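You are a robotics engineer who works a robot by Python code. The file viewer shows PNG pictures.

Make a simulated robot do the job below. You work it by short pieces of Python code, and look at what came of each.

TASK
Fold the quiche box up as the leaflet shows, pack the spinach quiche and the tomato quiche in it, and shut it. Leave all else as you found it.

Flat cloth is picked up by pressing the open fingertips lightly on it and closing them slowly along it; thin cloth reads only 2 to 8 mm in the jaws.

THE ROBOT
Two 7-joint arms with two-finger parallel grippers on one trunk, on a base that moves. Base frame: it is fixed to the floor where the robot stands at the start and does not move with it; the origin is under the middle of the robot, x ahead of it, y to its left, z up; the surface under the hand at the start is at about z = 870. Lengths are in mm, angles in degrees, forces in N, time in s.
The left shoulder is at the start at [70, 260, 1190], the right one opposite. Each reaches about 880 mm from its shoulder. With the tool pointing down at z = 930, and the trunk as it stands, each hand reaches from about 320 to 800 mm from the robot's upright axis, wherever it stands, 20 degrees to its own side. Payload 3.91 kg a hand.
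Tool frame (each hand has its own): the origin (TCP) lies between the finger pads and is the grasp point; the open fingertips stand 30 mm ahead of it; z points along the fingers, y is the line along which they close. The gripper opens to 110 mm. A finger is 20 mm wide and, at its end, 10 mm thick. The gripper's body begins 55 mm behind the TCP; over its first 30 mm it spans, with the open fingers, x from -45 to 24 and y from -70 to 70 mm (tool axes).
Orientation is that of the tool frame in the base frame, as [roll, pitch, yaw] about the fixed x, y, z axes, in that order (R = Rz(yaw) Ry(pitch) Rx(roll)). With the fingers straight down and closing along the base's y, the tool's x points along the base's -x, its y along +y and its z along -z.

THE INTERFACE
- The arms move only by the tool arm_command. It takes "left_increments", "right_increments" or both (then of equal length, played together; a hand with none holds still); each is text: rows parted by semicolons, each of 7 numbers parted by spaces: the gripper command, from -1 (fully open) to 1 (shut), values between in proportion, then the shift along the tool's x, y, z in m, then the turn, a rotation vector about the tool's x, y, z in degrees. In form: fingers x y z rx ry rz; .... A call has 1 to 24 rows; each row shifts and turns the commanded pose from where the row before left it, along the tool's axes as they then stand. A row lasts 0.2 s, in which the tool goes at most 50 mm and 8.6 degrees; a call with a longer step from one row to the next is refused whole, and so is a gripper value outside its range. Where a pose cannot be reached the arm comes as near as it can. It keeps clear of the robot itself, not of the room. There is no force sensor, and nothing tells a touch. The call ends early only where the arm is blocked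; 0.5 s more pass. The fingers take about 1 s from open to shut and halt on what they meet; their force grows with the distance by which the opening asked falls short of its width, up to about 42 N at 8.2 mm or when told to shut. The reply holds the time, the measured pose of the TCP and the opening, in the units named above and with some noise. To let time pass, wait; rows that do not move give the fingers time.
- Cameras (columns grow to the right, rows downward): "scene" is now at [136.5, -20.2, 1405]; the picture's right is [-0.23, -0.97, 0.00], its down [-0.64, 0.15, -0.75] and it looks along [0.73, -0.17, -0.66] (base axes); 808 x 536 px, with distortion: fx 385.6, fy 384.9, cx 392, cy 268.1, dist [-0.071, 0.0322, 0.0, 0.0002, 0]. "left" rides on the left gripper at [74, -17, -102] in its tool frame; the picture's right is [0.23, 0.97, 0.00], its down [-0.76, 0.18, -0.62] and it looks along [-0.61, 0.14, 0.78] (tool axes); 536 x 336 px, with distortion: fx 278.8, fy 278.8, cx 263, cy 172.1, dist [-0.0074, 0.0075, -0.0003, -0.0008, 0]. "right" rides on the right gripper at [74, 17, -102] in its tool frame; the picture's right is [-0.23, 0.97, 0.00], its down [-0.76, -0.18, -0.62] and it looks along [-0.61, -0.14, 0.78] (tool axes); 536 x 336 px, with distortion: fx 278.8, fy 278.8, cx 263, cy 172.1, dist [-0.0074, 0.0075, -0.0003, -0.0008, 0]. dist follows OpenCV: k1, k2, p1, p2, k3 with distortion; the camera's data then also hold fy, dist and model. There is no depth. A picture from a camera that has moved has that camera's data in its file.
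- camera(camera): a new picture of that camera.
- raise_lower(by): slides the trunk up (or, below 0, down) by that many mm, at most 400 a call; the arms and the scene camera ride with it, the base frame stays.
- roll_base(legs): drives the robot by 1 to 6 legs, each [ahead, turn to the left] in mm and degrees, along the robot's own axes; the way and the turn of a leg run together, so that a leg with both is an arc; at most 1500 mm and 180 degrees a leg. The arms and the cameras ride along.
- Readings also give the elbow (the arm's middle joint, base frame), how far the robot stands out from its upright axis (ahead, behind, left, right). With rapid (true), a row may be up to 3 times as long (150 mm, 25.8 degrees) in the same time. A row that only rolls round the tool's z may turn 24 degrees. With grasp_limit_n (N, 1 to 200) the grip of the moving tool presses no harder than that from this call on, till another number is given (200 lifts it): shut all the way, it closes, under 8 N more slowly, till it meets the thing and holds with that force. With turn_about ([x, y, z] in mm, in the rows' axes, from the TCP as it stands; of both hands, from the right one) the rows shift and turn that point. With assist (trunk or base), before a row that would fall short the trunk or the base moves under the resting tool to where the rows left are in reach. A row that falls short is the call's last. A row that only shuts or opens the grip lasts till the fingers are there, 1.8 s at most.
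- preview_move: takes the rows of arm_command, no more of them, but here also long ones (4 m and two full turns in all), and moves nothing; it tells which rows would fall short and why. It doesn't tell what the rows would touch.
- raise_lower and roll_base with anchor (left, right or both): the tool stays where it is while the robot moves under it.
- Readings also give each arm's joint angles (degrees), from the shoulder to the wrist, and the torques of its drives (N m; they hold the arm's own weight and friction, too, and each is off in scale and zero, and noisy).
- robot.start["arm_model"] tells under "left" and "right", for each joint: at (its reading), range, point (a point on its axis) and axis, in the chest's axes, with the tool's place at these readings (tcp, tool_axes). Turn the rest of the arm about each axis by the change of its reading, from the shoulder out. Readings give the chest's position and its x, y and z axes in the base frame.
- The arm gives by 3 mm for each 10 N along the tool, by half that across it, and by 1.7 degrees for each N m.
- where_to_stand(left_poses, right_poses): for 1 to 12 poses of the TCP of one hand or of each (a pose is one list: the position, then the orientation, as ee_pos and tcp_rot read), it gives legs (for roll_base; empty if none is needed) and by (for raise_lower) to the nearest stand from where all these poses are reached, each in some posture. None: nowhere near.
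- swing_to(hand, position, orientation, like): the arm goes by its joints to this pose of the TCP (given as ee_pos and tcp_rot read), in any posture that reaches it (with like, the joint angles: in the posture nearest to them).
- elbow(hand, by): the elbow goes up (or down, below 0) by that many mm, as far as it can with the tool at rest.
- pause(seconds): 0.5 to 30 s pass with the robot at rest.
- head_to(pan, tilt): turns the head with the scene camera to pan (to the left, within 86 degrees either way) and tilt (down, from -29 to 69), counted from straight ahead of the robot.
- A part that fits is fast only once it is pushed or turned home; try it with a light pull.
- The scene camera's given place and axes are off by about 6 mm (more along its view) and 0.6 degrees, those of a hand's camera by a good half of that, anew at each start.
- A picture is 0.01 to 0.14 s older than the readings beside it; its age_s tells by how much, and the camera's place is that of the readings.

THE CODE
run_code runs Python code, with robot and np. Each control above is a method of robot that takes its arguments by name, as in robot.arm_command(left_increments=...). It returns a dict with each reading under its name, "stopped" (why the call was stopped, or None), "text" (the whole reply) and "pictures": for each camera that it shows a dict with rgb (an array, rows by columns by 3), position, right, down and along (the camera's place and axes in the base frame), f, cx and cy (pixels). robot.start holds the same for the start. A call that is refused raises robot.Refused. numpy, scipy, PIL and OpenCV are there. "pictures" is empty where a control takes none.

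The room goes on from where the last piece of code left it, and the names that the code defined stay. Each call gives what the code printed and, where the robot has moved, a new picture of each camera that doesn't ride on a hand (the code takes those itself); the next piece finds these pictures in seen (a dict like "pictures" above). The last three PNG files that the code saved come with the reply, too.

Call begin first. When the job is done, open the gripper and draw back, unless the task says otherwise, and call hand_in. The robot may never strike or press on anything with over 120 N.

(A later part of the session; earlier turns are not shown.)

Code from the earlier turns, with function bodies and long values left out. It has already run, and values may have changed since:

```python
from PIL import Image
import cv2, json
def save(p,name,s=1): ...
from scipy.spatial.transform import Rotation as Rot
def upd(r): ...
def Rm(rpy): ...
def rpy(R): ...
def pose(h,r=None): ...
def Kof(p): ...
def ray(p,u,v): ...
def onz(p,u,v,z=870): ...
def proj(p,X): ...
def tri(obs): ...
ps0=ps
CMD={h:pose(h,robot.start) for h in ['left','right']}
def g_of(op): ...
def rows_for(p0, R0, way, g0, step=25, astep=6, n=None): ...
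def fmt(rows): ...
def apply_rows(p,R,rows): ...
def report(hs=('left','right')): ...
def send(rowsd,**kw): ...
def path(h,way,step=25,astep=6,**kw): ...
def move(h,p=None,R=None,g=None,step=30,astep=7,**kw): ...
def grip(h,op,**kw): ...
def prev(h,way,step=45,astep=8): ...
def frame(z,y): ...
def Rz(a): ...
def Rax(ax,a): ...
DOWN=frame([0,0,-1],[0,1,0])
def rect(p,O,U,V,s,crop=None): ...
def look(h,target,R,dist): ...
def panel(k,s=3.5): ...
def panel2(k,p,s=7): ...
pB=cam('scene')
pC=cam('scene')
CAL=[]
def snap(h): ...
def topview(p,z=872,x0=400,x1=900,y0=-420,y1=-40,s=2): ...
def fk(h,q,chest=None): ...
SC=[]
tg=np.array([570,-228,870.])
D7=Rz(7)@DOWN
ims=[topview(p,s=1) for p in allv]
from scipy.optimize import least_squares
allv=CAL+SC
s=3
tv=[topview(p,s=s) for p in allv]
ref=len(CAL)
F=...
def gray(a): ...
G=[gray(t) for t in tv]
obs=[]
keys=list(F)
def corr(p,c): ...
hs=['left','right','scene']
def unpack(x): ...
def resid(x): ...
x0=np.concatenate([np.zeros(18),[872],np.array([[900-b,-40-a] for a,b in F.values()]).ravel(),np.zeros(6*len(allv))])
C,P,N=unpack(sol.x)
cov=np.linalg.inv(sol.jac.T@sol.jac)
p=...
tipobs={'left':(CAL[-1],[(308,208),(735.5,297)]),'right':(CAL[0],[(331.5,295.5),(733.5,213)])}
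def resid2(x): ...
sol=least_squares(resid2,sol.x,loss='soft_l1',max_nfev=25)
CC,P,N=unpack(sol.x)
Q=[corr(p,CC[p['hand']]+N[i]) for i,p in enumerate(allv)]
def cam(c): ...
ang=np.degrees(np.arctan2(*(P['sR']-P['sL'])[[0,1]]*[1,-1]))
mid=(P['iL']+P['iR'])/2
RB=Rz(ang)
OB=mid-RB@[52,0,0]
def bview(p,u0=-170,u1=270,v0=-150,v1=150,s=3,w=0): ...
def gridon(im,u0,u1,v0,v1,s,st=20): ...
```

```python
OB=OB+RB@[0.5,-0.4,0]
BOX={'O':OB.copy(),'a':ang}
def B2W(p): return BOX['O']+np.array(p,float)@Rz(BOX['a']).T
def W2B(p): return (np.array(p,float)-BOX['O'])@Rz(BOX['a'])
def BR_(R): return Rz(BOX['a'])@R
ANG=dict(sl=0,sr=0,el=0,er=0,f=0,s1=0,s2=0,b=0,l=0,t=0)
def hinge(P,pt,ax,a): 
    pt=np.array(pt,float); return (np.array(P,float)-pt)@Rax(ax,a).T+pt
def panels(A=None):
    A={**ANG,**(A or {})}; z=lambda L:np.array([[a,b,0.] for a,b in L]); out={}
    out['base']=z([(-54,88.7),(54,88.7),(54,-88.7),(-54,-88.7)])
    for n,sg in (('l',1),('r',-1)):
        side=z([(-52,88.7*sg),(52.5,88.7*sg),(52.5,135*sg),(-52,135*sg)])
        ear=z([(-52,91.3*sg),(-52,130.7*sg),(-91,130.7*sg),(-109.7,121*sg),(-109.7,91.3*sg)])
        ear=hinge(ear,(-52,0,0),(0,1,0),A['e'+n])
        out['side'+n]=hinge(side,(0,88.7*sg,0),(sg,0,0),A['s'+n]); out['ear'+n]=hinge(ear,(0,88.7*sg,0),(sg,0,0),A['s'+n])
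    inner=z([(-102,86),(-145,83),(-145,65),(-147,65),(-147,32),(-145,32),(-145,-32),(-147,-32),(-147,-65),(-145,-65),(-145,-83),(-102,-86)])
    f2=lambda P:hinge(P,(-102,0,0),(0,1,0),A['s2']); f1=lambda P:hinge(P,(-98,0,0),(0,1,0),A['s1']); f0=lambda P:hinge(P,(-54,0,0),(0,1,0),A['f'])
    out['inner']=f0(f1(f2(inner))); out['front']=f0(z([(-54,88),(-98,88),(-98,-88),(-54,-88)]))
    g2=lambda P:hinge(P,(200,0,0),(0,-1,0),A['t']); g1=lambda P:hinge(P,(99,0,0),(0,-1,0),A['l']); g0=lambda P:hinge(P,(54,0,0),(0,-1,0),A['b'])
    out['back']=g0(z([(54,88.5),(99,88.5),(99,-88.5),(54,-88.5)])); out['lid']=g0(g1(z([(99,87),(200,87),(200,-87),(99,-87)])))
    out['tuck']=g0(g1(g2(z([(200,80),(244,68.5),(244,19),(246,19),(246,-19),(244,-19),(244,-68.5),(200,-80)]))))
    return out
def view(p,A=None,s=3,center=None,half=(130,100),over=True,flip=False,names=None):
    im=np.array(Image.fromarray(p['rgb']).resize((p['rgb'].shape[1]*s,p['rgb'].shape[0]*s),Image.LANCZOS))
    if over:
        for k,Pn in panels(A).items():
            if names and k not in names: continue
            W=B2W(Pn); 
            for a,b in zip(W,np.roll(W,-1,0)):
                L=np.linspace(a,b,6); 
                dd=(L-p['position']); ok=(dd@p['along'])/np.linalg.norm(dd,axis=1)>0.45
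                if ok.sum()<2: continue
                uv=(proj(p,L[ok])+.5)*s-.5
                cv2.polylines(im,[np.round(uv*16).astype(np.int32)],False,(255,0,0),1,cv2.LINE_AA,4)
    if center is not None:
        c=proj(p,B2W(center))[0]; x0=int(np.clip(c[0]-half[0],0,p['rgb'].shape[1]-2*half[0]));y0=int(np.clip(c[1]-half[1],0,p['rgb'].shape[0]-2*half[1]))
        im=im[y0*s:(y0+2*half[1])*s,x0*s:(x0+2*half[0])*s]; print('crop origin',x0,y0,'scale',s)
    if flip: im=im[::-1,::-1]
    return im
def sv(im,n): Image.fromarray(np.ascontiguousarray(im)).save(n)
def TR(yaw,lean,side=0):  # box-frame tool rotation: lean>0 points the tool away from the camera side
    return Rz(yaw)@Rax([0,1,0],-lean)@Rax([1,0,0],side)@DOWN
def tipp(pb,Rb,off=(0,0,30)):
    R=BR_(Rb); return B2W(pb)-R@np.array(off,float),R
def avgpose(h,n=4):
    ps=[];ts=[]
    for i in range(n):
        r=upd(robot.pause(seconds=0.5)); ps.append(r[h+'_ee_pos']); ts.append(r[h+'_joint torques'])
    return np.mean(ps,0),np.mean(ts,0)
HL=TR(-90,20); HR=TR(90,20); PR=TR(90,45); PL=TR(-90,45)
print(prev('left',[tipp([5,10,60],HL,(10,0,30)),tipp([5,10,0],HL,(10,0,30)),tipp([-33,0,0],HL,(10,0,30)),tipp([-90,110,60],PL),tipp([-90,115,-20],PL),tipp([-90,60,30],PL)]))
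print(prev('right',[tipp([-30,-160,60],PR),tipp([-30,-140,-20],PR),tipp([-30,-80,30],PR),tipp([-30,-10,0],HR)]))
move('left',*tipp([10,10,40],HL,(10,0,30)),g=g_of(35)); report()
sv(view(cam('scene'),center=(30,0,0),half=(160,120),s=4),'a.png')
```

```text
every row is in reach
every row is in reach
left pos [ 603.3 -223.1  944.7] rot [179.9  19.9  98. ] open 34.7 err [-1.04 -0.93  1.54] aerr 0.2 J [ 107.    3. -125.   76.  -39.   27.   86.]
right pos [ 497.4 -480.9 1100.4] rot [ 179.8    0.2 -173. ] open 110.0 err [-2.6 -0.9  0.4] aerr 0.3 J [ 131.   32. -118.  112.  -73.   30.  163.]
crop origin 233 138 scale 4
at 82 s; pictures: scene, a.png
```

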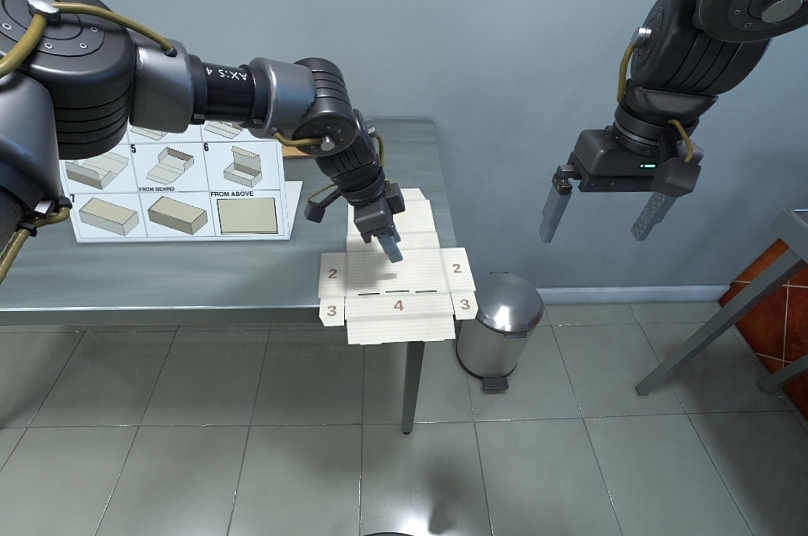

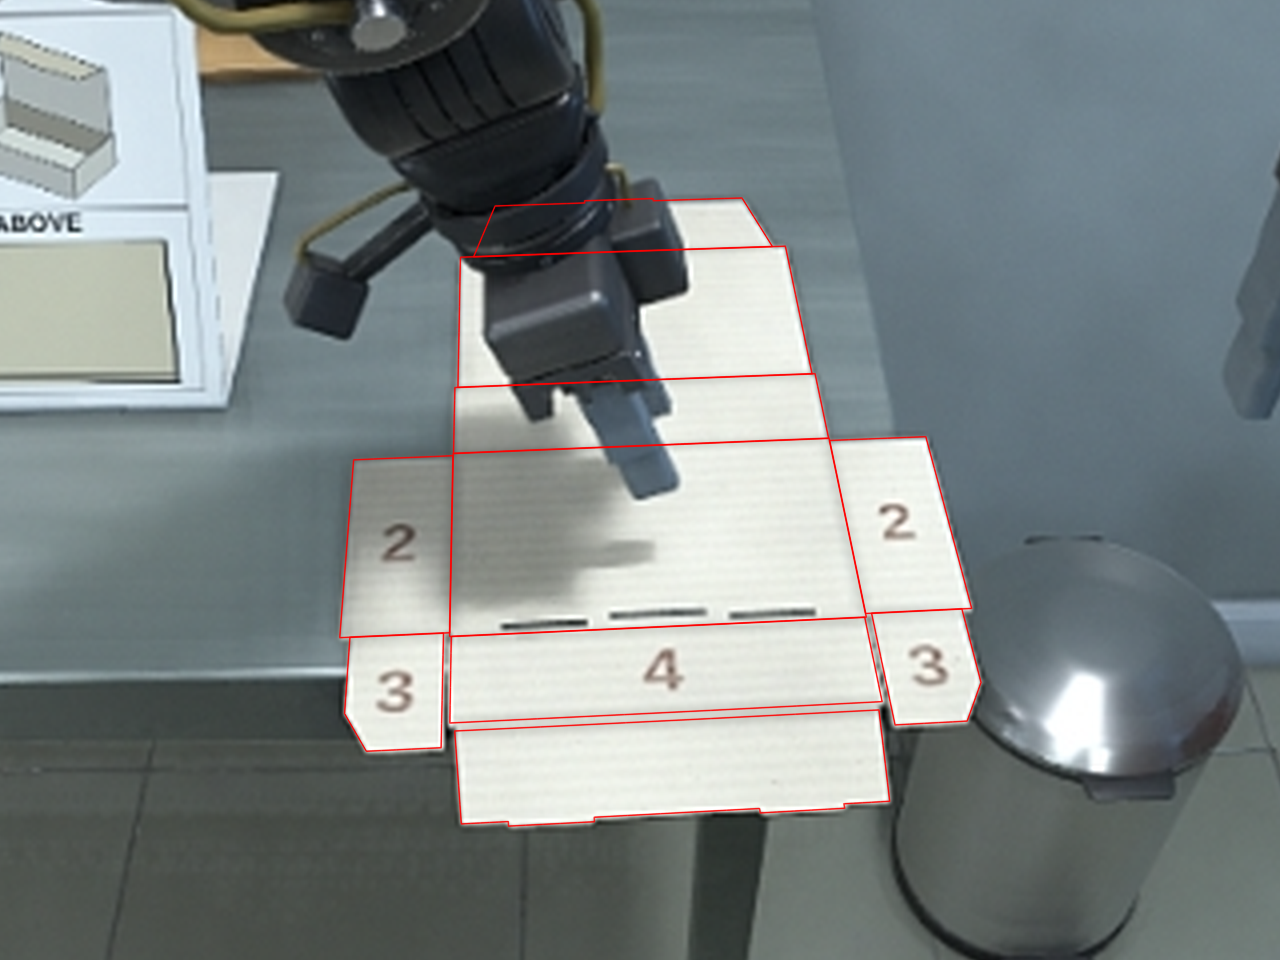

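```python
move('right',*tipp([0,-200,40],PR),g=g_of(60)); report(['right'])
np.set_printoptions(precision=1)
for w in [8,5,3,1.5,0,-1.5,-3]:
    move('left',*tipp([10,10,w],HL,(10,0,30)),step=10)
    p,t=avgpose('left',4); print(w,p-CMD['left'][0],t.round(2))
    if (p-CMD['left'][0])[2]>2.2: break
sv(view(cam('right'),s=2,flip=True),'a.png'); sv(view(cam('left'),s=2,flip=True),'b.png')
```

```text
right pos [ 625.6 -453.8  932.7] rot [-180.    44.8  -82. ] open 60.1 err [-1.57 -0.46 -0.07] aerr 0.2 J [  99.   38. -125.   77.  -26.   46.   56.]
8 [-0.  -0.1  2. ] [24.9  1.4  8.1 -3.4  0.7  0.1  0.1]
5 [-0.7 -0.6  2.3] [25.2  1.3  7.8 -2.9  0.7  0.1  0.1]
at 91 s; pictures: scene, a.png, b.png
```

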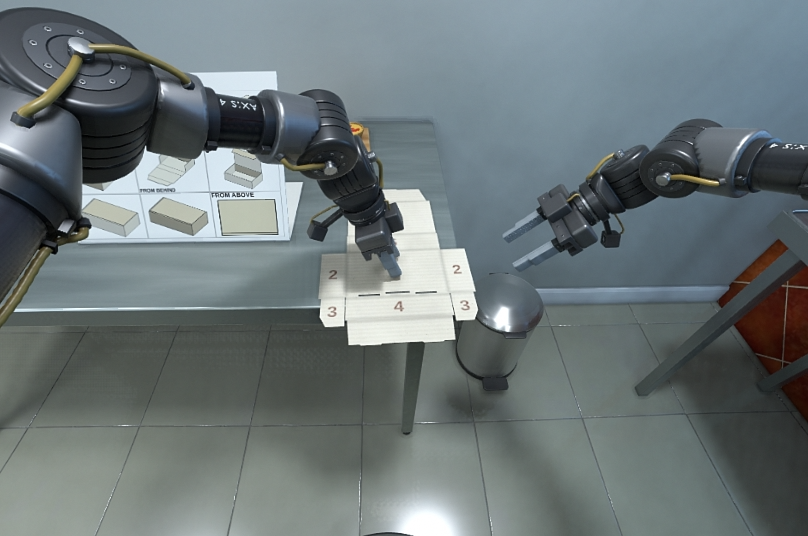

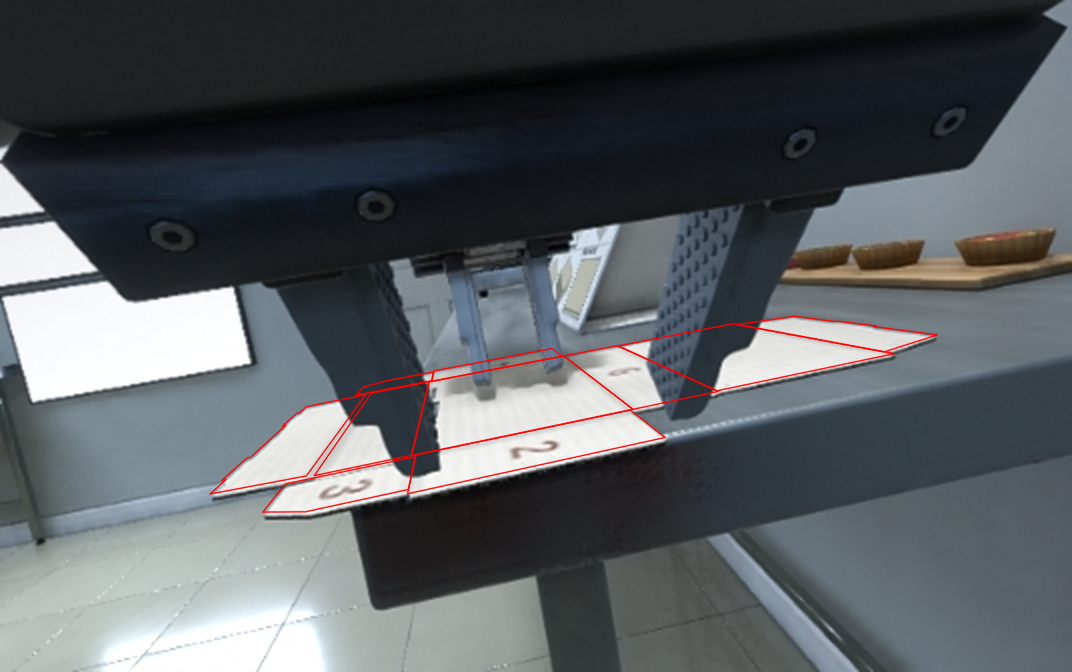

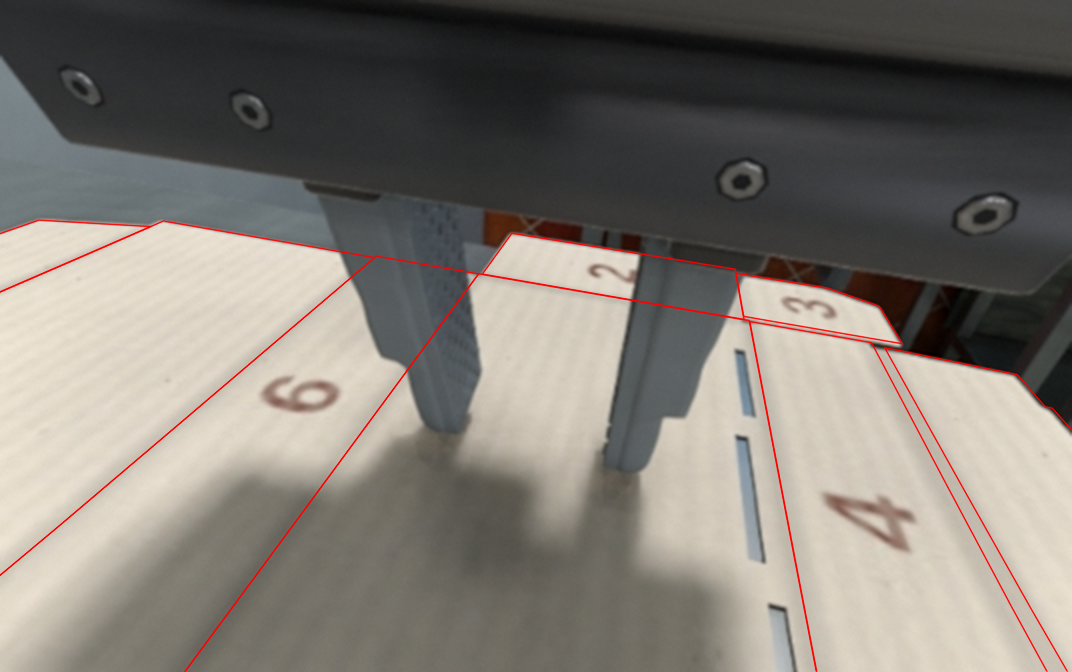

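```python
for w in [2,0,-1.5,-3,-4.5,-6]:
    move('left',*tipp([10,10,w],HL,(10,0,30)),step=10)
    p,t=avgpose('left',4); e=p-CMD['left'][0]; print(w,e,'tip w',round(w+e[2],1),t.round(2))
    if e[2]>4.5: break
sv(view(cam('left'),s=2,flip=True),'b.png')
```

```text
2 [-1.8 -0.9  1.4] tip w 3.4 [24.7  1.8  7.8 -2.9  0.6  0.1  0.1]
0 [-0.8 -1.2  0. ] tip w 0.0 [24.9  1.1  8.2 -3.3  0.6  0.   0.1]
-1.5 [-1.9 -0.9  2.5] tip w 1.0 [23.9  1.1  7.8 -2.7  0.5  0.2  0.1]
-3 [-1.9 -0.9  3.8] tip w 0.8 [22.2  0.6  6.7 -2.1  0.3  0.1  0.1]
-4.5 [-2.  -0.9  5.2] tip w 0.7 [20.7  0.6  6.  -1.8  0.1  0.   0. ]
at 103 s; pictures: scene, b.png
```

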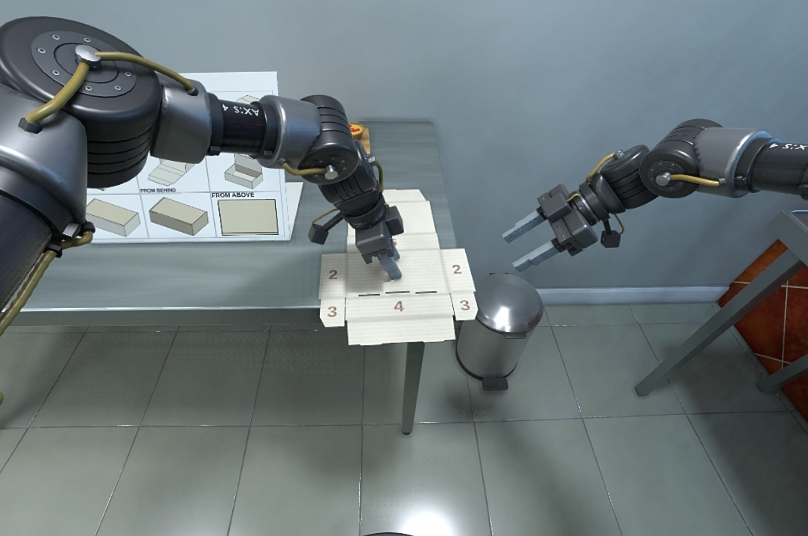

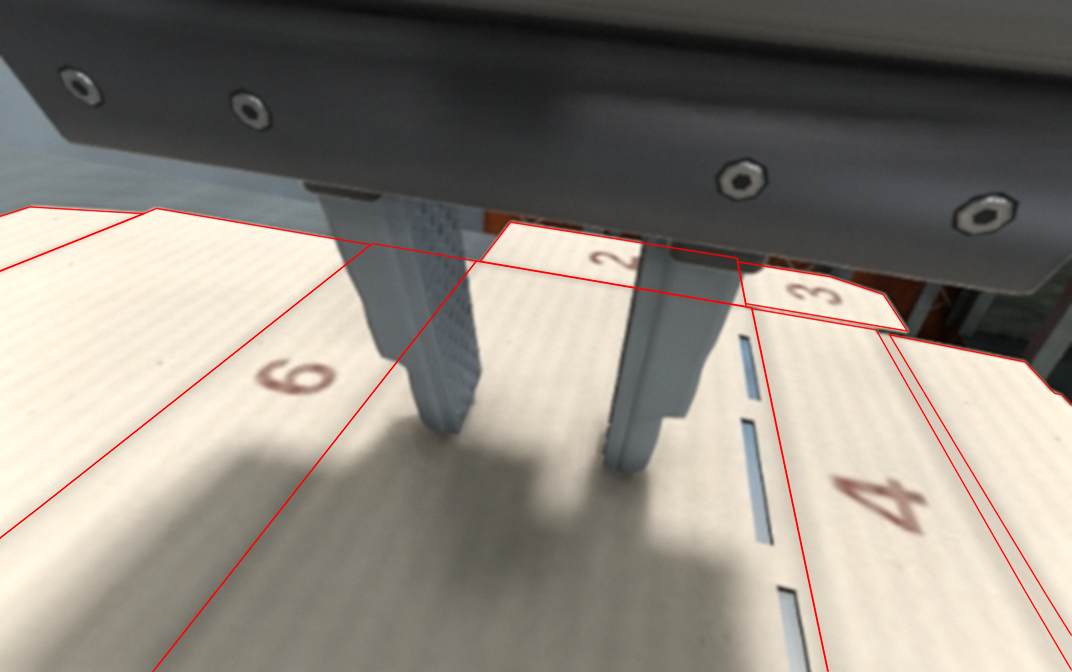

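```python
BOX['O'][2]=872.0
O0=BOX['O'].copy(); A0=BOX['a']
d=Rz(BOX['a'])@np.array([-40,-12,0.])
move('left',CMD['left'][0]+d,step=4); report(['left'])
BOX['O']=O0+d
sv(view(cam('scene'),center=(30,0,0),half=(160,120),s=4),'a.png'); sv(view(cam('left'),s=2,flip=True),'b.png')
```

```text
left pos [ 565.9 -239.2  904. ] rot [179.6  20.   98.1] open 34.7 err [-0.5  0.5  5.3] aerr 0.4 J [ 104.    4. -125.   84.  -37.   18.   91.]
crop origin 242 153 scale 4
at 106 s; pictures: scene, a.png, b.png
```

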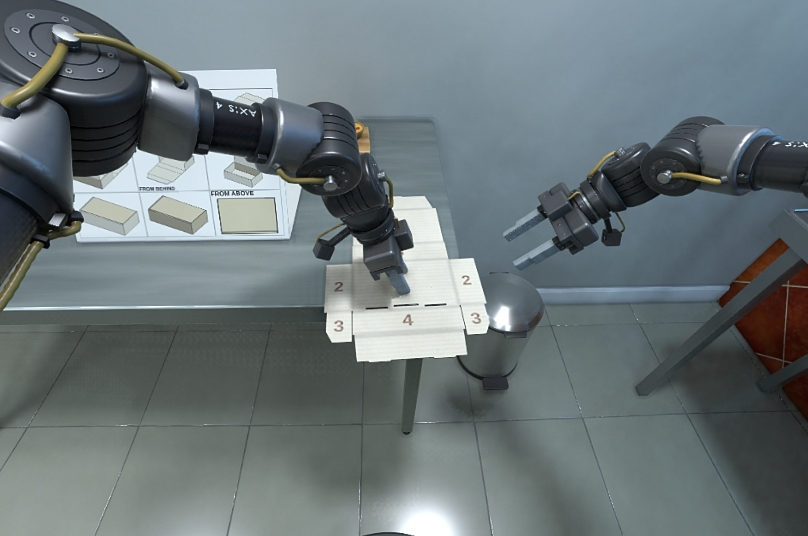

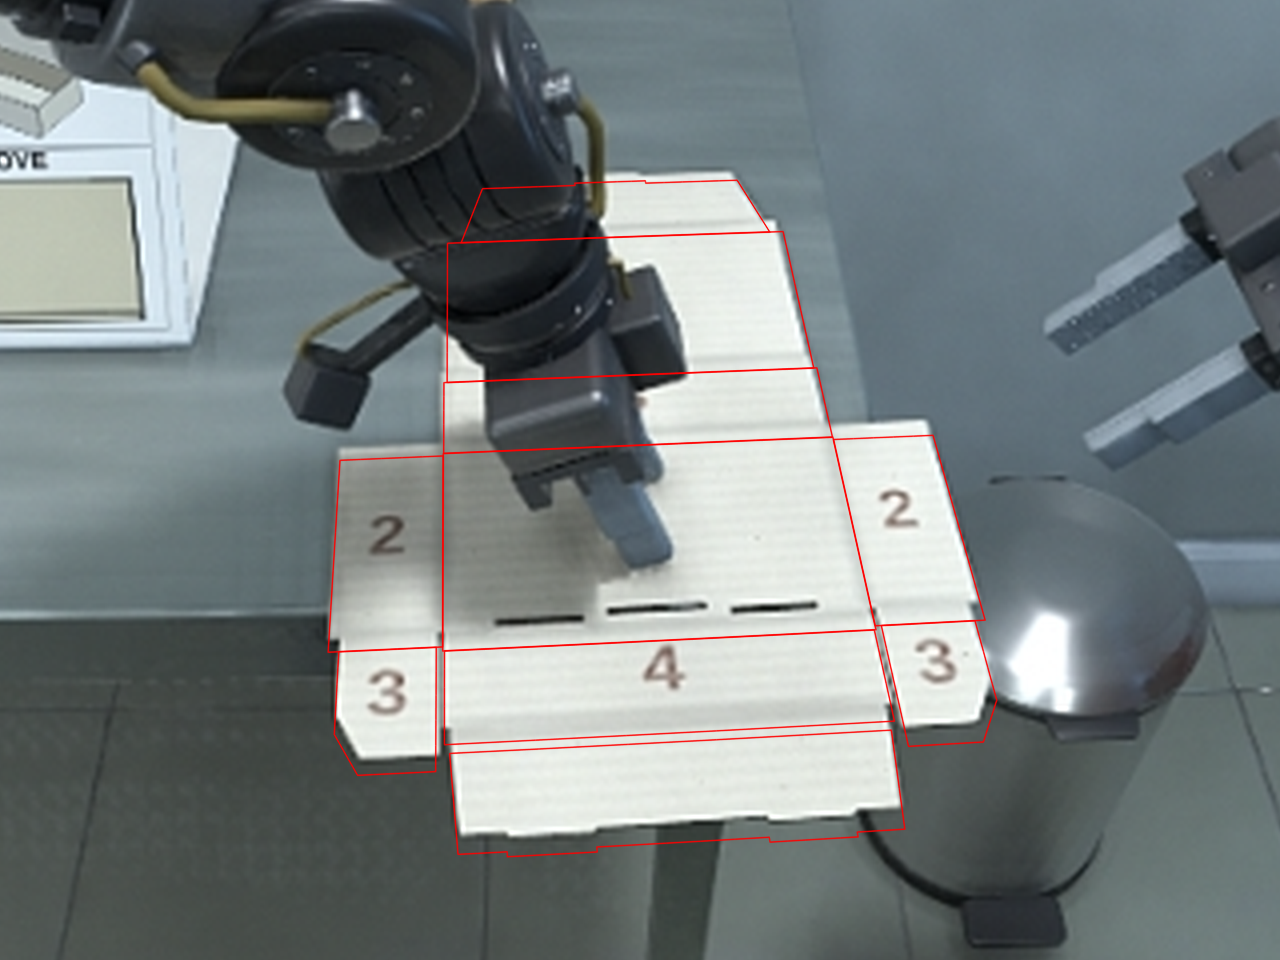

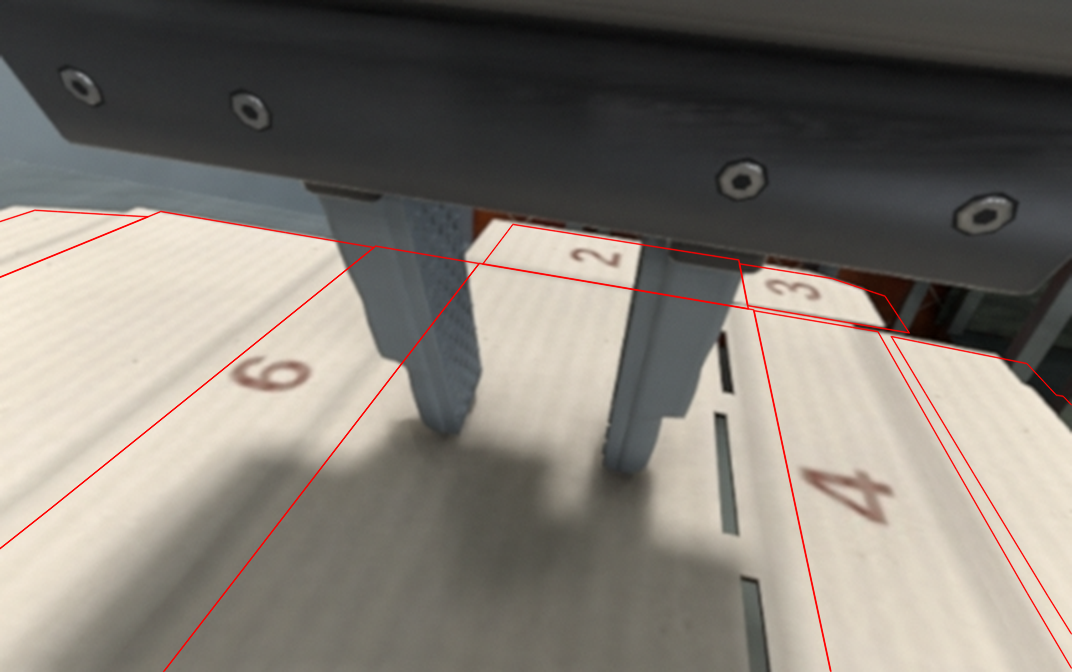

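```python
from scipy.ndimage import map_coordinates
EDG={'sidel':[1,2],'sider':[1,2],'earl':[1,2,3],'earr':[1,2,3],'front':[0,2],'inner':[0,1,3,5,7,9,10],'back':[0,2],'lid':[0,2],'tuck':[0,1,3,5,6],'base':[]}
def setx(x,free):
    for k,v in zip(free,x):
        if k=='x':BOX['O'][0]=v
        elif k=='y':BOX['O'][1]=v
        elif k=='z':BOX['O'][2]=v
        elif k=='a':BOX['a']=v
        else: ANG[k]=v
def getx(free): return np.array([BOX['O']['xyz'.index(k)] if k in('x','y','z') else BOX['a'] if k=='a' else ANG[k] for k in free],float)
def fitpts(obs,free):
    def f(x):
        setx(x,free);Pn=panels()
        return np.concatenate([proj(p,B2W(Pn[n][i]))[0]-uv for p,n,i,uv in obs])
    s=least_squares(f,getx(free),diff_step=None,x_scale=1,loss='soft_l1'); setx(s.x,free)
    print('fit',dict(zip(free,s.x.round(1))),'res',f(s.x).round(1))
def px(u,v,s=2,flip=False,o=(0,0),size=(536,336)):
    q=np.array([(u+.5)/s-.5,(v+.5)/s-.5])
    if flip: q=np.array(size)-1-q
    return q+o
def fitedges(ps,free,edges=None,rng=(6,4,2.5,2),thr=6):
    edges=edges or EDG
    def samples():
        Pn=panels();L=[];T=[]
        for n,ii in edges.items():
            for i in ii:
                a,b=Pn[n][i],Pn[n][(i+1)%len(Pn[n])]; k=max(1,int(np.linalg.norm(b-a)/5))
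                for t in (np.arange(k)+1)/(k+1): L.append(a+(b-a)*t);T.append(a+(b-a)*t+(b-a)/np.linalg.norm(b-a))
        return B2W(np.array(L)),B2W(np.array(T))
    gs=[cv2.GaussianBlur(p['rgb'][...,0].astype(np.float32),(0,0),.7) for p in ps]
    for rg in rng:
        L,T=samples();M=[]
        for p,g in zip(ps,gs):
            uv=proj(p,L);t=proj(p,T)-uv;t/=np.linalg.norm(t,axis=1)[:,None];nn=np.stack([-t[:,1],t[:,0]],1)
            ks=np.arange(-rg,rg+.01,.25);q=uv[:,None]+ks[None,:,None]*nn[:,None]
            val=lambda q:map_coordinates(g,[q[...,1],q[...,0]],order=1,mode='nearest')
            gr=np.abs(val(q+.5*nn[:,None])-val(q-.5*nn[:,None]));j=gr.argmax(1)
            dd=L-p['position']
            ok=(gr.max(1)>thr)&(j>0)&(j<len(ks)-1)&(uv.min(1)>4)&(uv[:,0]<g.shape[1]-4)&(uv[:,1]<g.shape[0]-4)&((dd@p['along'])/np.linalg.norm(dd,axis=1)>.55)
            M.append((ok,uv+ks[j][:,None]*nn,nn))
        def f(x):
            setx(x,free);L,_=samples()
            return np.concatenate([((proj(p,L)-m)*nn).sum(1)[ok] for p,(ok,m,nn) in zip(ps,M)])
        s=least_squares(f,getx(free),loss='cauchy',f_scale=.6);setx(s.x,free)
    r=f(s.x);print('edgefit',dict(zip(free,s.x.round(1))),'n',len(r),'inl',int((abs(r)<1).sum()))
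BOX['O']+=Rz(BOX['a'])@[8,0,0]
ps_,pl_,pr_=cam('scene'),cam('left'),cam('right')
for pp in ([ps_],[pl_],[pr_],[ps_,pl_,pr_]): fitedges(pp,['x','y','a'])
sv(view(pr_,s=2,flip=True),'a.png'); sv(view(pl_,s=2,flip=True),'b.png')
TC=O0+Rz(A0)@[-79.5,-116,0]; TANG=4.6
print('table corner',TC,W2B(TC),W2B(O0+Rz(A0)@[55,-121,0]),W2B(O0+Rz(A0)@[-65.5,135,0]))
```

```text
edgefit {'x': np.float64(566.4), 'y': np.float64(-249.9), 'a': np.float64(8.7)} n 220 inl 216
edgefit {'x': np.float64(565.7), 'y': np.float64(-253.2), 'a': np.float64(8.7)} n 86 inl 66
edgefit {'x': np.float64(567.7), 'y': np.float64(-255.2), 'a': np.float64(8.8)} n 177 inl 137
edgefit {'x': np.float64(566.6), 'y': np.float64(-250.3), 'a': np.float64(8.6)} n 440 inl 282
table corner [ 533.6 -360.4  872. ] [ -49. -104.    0.] [  85.4 -110.1    0. ] [-32.9 146.9   0. ]
at 106 s; pictures: a.png, b.png
```

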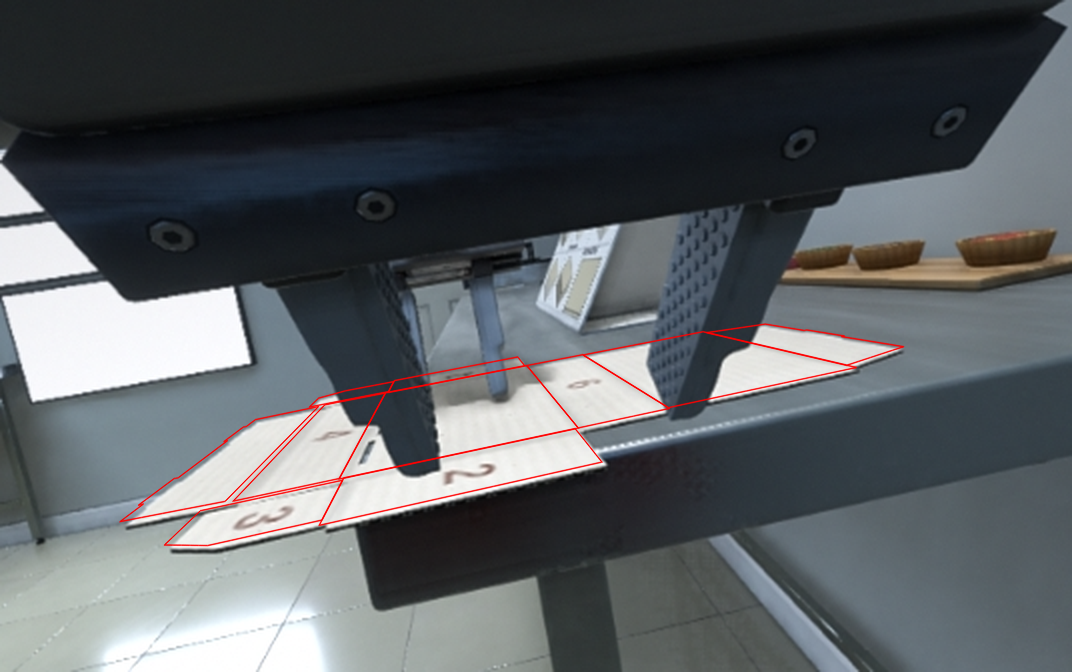

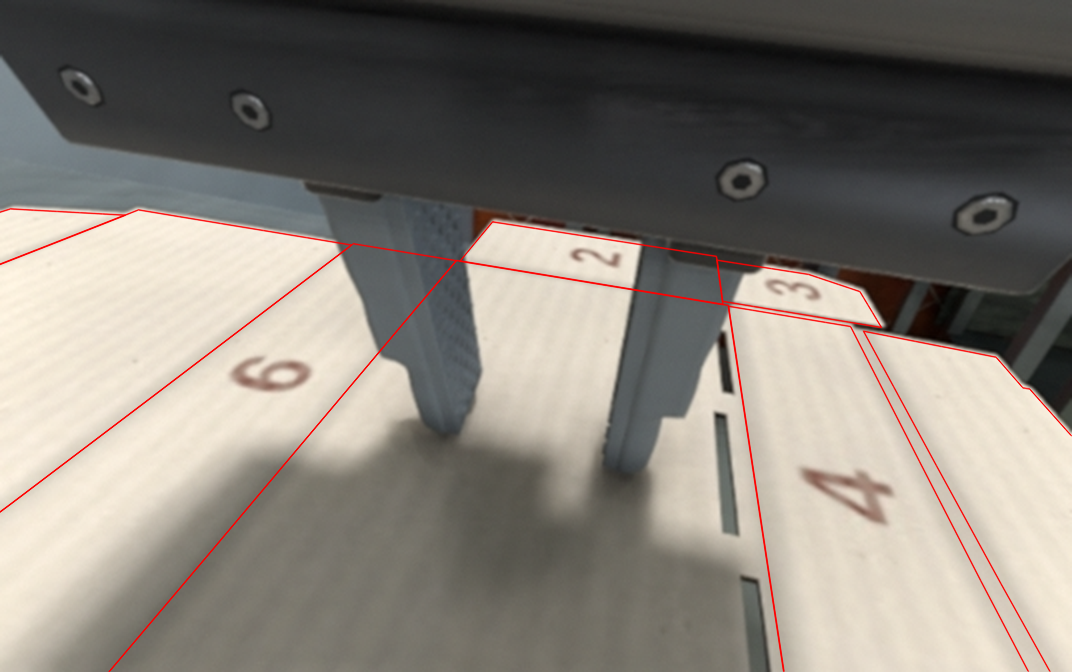

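```python
fitedges([ps_],['x','y','a'])
UP=(-10,0,30)
def sidept(sg,th,r=35,u=0):
    t=np.radians(th); return [u,sg*(88.7+r*np.cos(t)+1*np.sin(t)),-1+r*np.sin(t)-1*np.cos(t)]
move('right',*tipp([0,-165,20],PR,UP),g=g_of(12))
path('right',[tipp([0,-150,-19],PR,UP),tipp([0,-121,-19],PR,UP)],step=12); report(['right'])
sv(view(cam('scene'),center=(0,-50,0),half=(130,100),s=4),'a.png')
path('right',[tipp(sidept(-1,t),PR,UP) for t in range(-20,46,5)],step=10); report()
sv(view(cam('scene'),{'sr':45},center=(0,-50,0),half=(130,100),s=4),'b.png'); sv(view(cam('left'),{'sr':45},s=2,flip=True),'c.png')
```

```text
edgefit {'x': np.float64(566.4), 'y': np.float64(-249.9), 'a': np.float64(8.7)} n 221 inl 218
right pos [ 589.4 -397.9  866. ] rot [-179.8   45.   -81.2] open 12.6 err [ 0.5 -0.4 -1.1] aerr 0.1 J [  91.   35. -123.   83.  -21.   34.   57.]
crop origin 301 184 scale 4
left pos [ 565.5 -239.5  903.9] rot [179.7  20.   98.1] open 34.7 err [-0.9  0.2  5.2] aerr 0.3 J [ 103.    3. -125.   83.  -36.   17.   90.]
right pos [ 587.7 -391.8  908.9] rot [-179.8   45.   -81.3] open 12.5 err [-0.2 -1.1 -0.3] aerr 0.2 J [  95.   37. -121.   87.  -25.   34.   60.]
crop origin 301 184 scale 4
at 112 s; pictures: scene, a.png, b.png, c.png
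```

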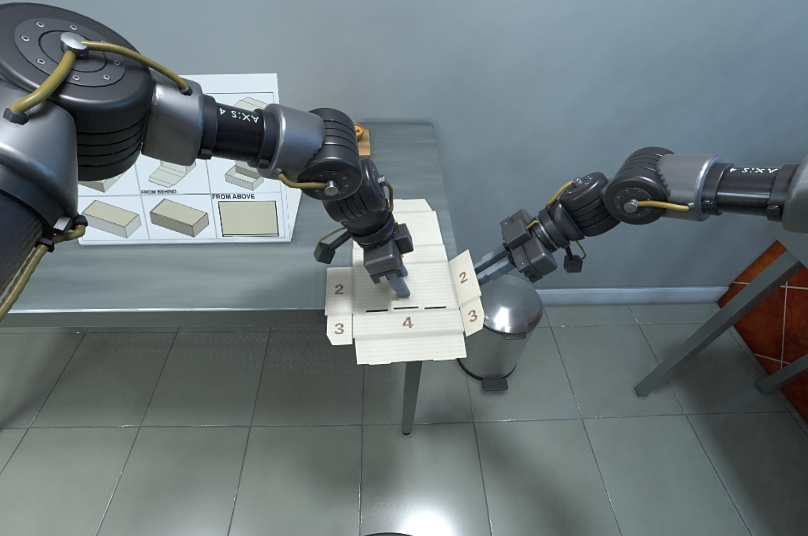

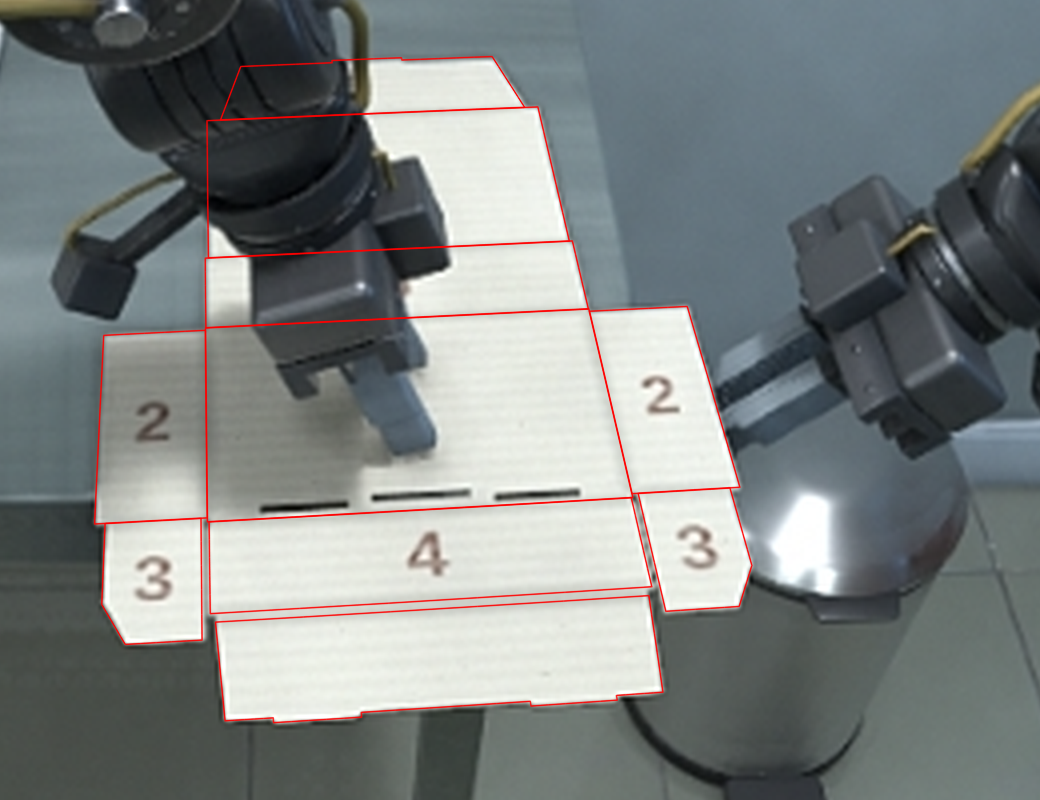

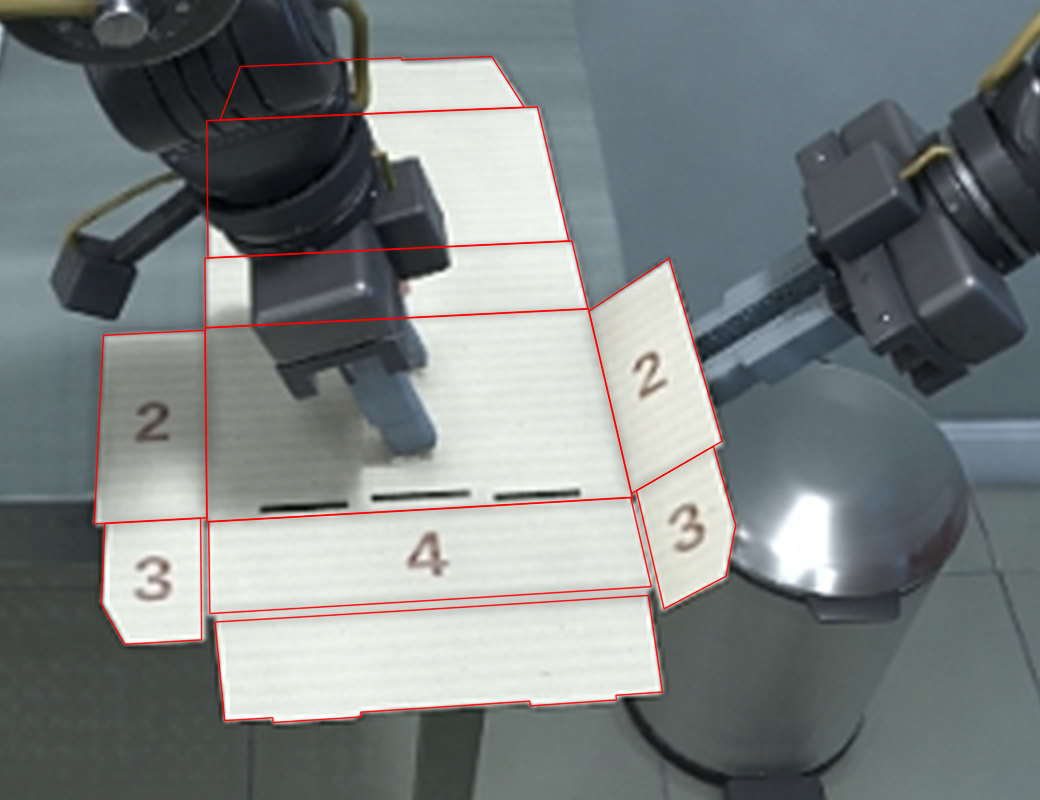

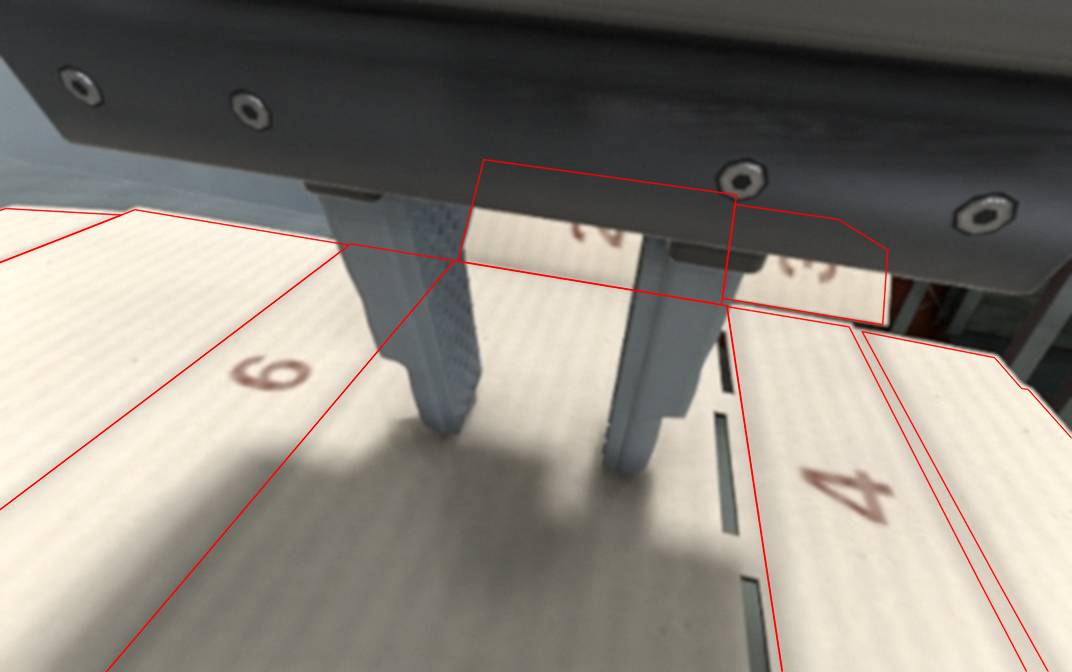

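```python
def scanang(ps,key,lo,hi,edges):
    gs=[cv2.GaussianBlur(p['rgb'][...,0].astype(np.float32),(0,0),.7) for p in ps]; sc=[]
    As=np.arange(lo,hi,1.)
    for a in As:
        Pn=panels({key:a});tot=0
        for n,ii in edges.items():
            for i in ii:
                A_,B_=B2W(Pn[n][i]),B2W(Pn[n][(i+1)%len(Pn[n])]);k=max(2,int(np.linalg.norm(A_-B_)/3))
                for p,g in zip(ps,gs):
                    uv=proj(p,np.linspace(A_,B_,k));t=uv[-1]-uv[0];t/=np.linalg.norm(t)+1e-9;nn=np.array([-t[1],t[0]])
                    val=lambda q:map_coordinates(g,[q[:,1],q[:,0]],order=1,mode='nearest')
                    tot+=np.sqrt(np.abs(val(uv+.6*nn)-val(uv-.6*nn))).sum()
        sc.append(tot)
    sc=np.array(sc);ANG[key]=As[sc.argmax()];print(key,ANG[key],'score %.0f median %.0f'%(sc.max(),np.median(sc)));return ANG[key]
path('right',[tipp(sidept(-1,t),PR,UP) for t in range(50,106,5)],step=10); report()
p=cam('scene'); scanang([p],'sr',80,130,{'sider':[1,2],'earr':[1,2,3]}); sv(view(p,center=(0,-50,0),half=(100,80),s=4),'a.png')
path('right',[tipp(sidept(-1,t),PR,UP) for t in range(100,39,-10)],step=10); robot.pause(seconds=1)
p=cam('scene'); scanang([p],'sr',40,130,{'sider':[1,2],'earr':[1,2,3]}); sv(view(p,center=(0,-50,0),half=(100,80),s=4),'b.png')
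robot.pause(seconds=10); scanang([cam('scene')],'sr',40,130,{'sider':[1,2],'earr':[1,2,3]})
```

```text
left pos [ 565.4 -239.5  903.9] rot [179.7  20.   98.1] open 34.7 err [-1.   0.2  5.2] aerr 0.3 J [ 103.    3. -125.   83.  -36.   17.   90.]
right pos [ 583.  -360.7  918.9] rot [-179.8   45.   -81.3] open 12.5 err [ 0.2 -3.2 -0.3] aerr 0.2 J [  95.   34. -118.   88.  -25.   31.   63.]
sr 107.0 score 435 median 202
crop origin 331 204 scale 4
sr 65.0 score 563 median 170
crop origin 330 206 scale 4
sr 64.0 score 562 median 171
at 128 s; pictures: scene, a.png, b.png
```

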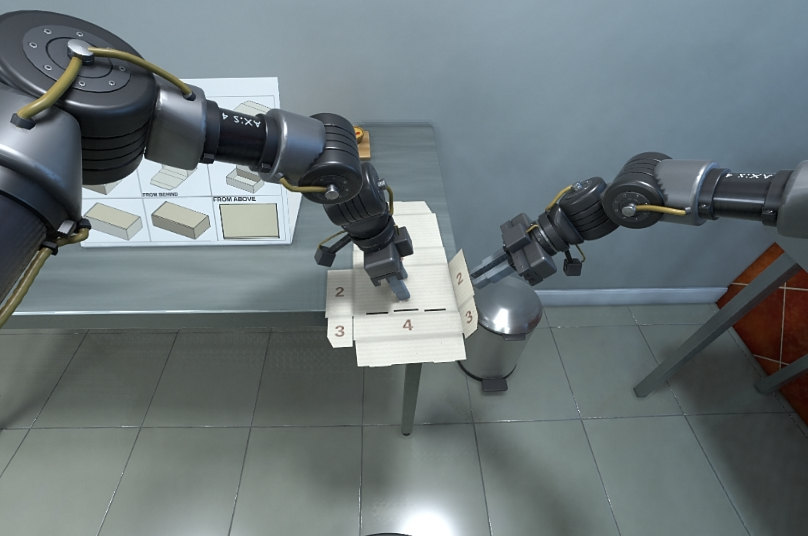

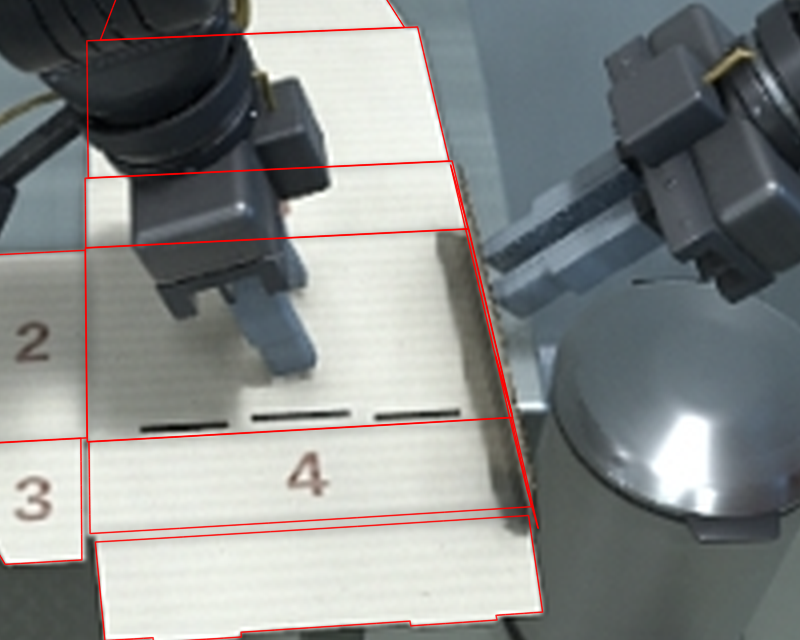

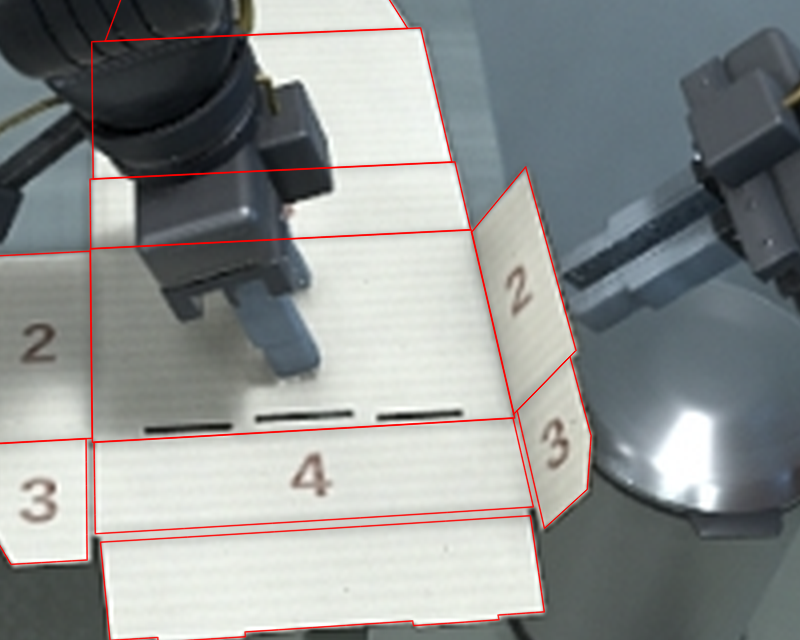

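```python
PR2=TR(90,35); PL2=TR(-90,35)
def overbend(h,sg,top,Rb,u=0,start=50,hold=1.0):
    path(h,[tipp(sidept(sg,t,u=u),Rb,UP) for t in list(np.arange(start,top,8))+[top]],step=10); upd(robot.pause(seconds=hold)); report([h])
    n='l' if sg>0 else 'r'
    p=cam('scene'); scanang([p],'s'+n,top-20,top+15,{'side'+n:[1,2],'ear'+n:[1,2,3]}); sv(view(p,center=(0,50*sg,0),half=(100,80),s=4),'a.png')
    path(h,[tipp(sidept(sg,t,u=u),Rb,UP) for t in np.arange(top-8,55,-10)],step=10); robot.pause(seconds=1)
    p=cam('scene'); scanang([p],'s'+n,55,100,{'side'+n:[1,2],'ear'+n:[1,2,3]}); sv(view(p,center=(0,50*sg,0),half=(100,80),s=4),'b.png')
overbend('right',-1,130,PR2)
```

```text
right pos [ 579.  -343.3  918.5] rot [-179.9   35.1  -81.6] open 12.5 err [-1.3 -2.1  1.2] aerr 0.4 J [  98.   29. -119.   89.  -33.   25.   65.]
sr 128.0 score 474 median 208
crop origin 330 206 scale 4
sr 88.0 score 411 median 137
crop origin 330 205 scale 4
at 134 s; pictures: scene, a.png, b.png
```

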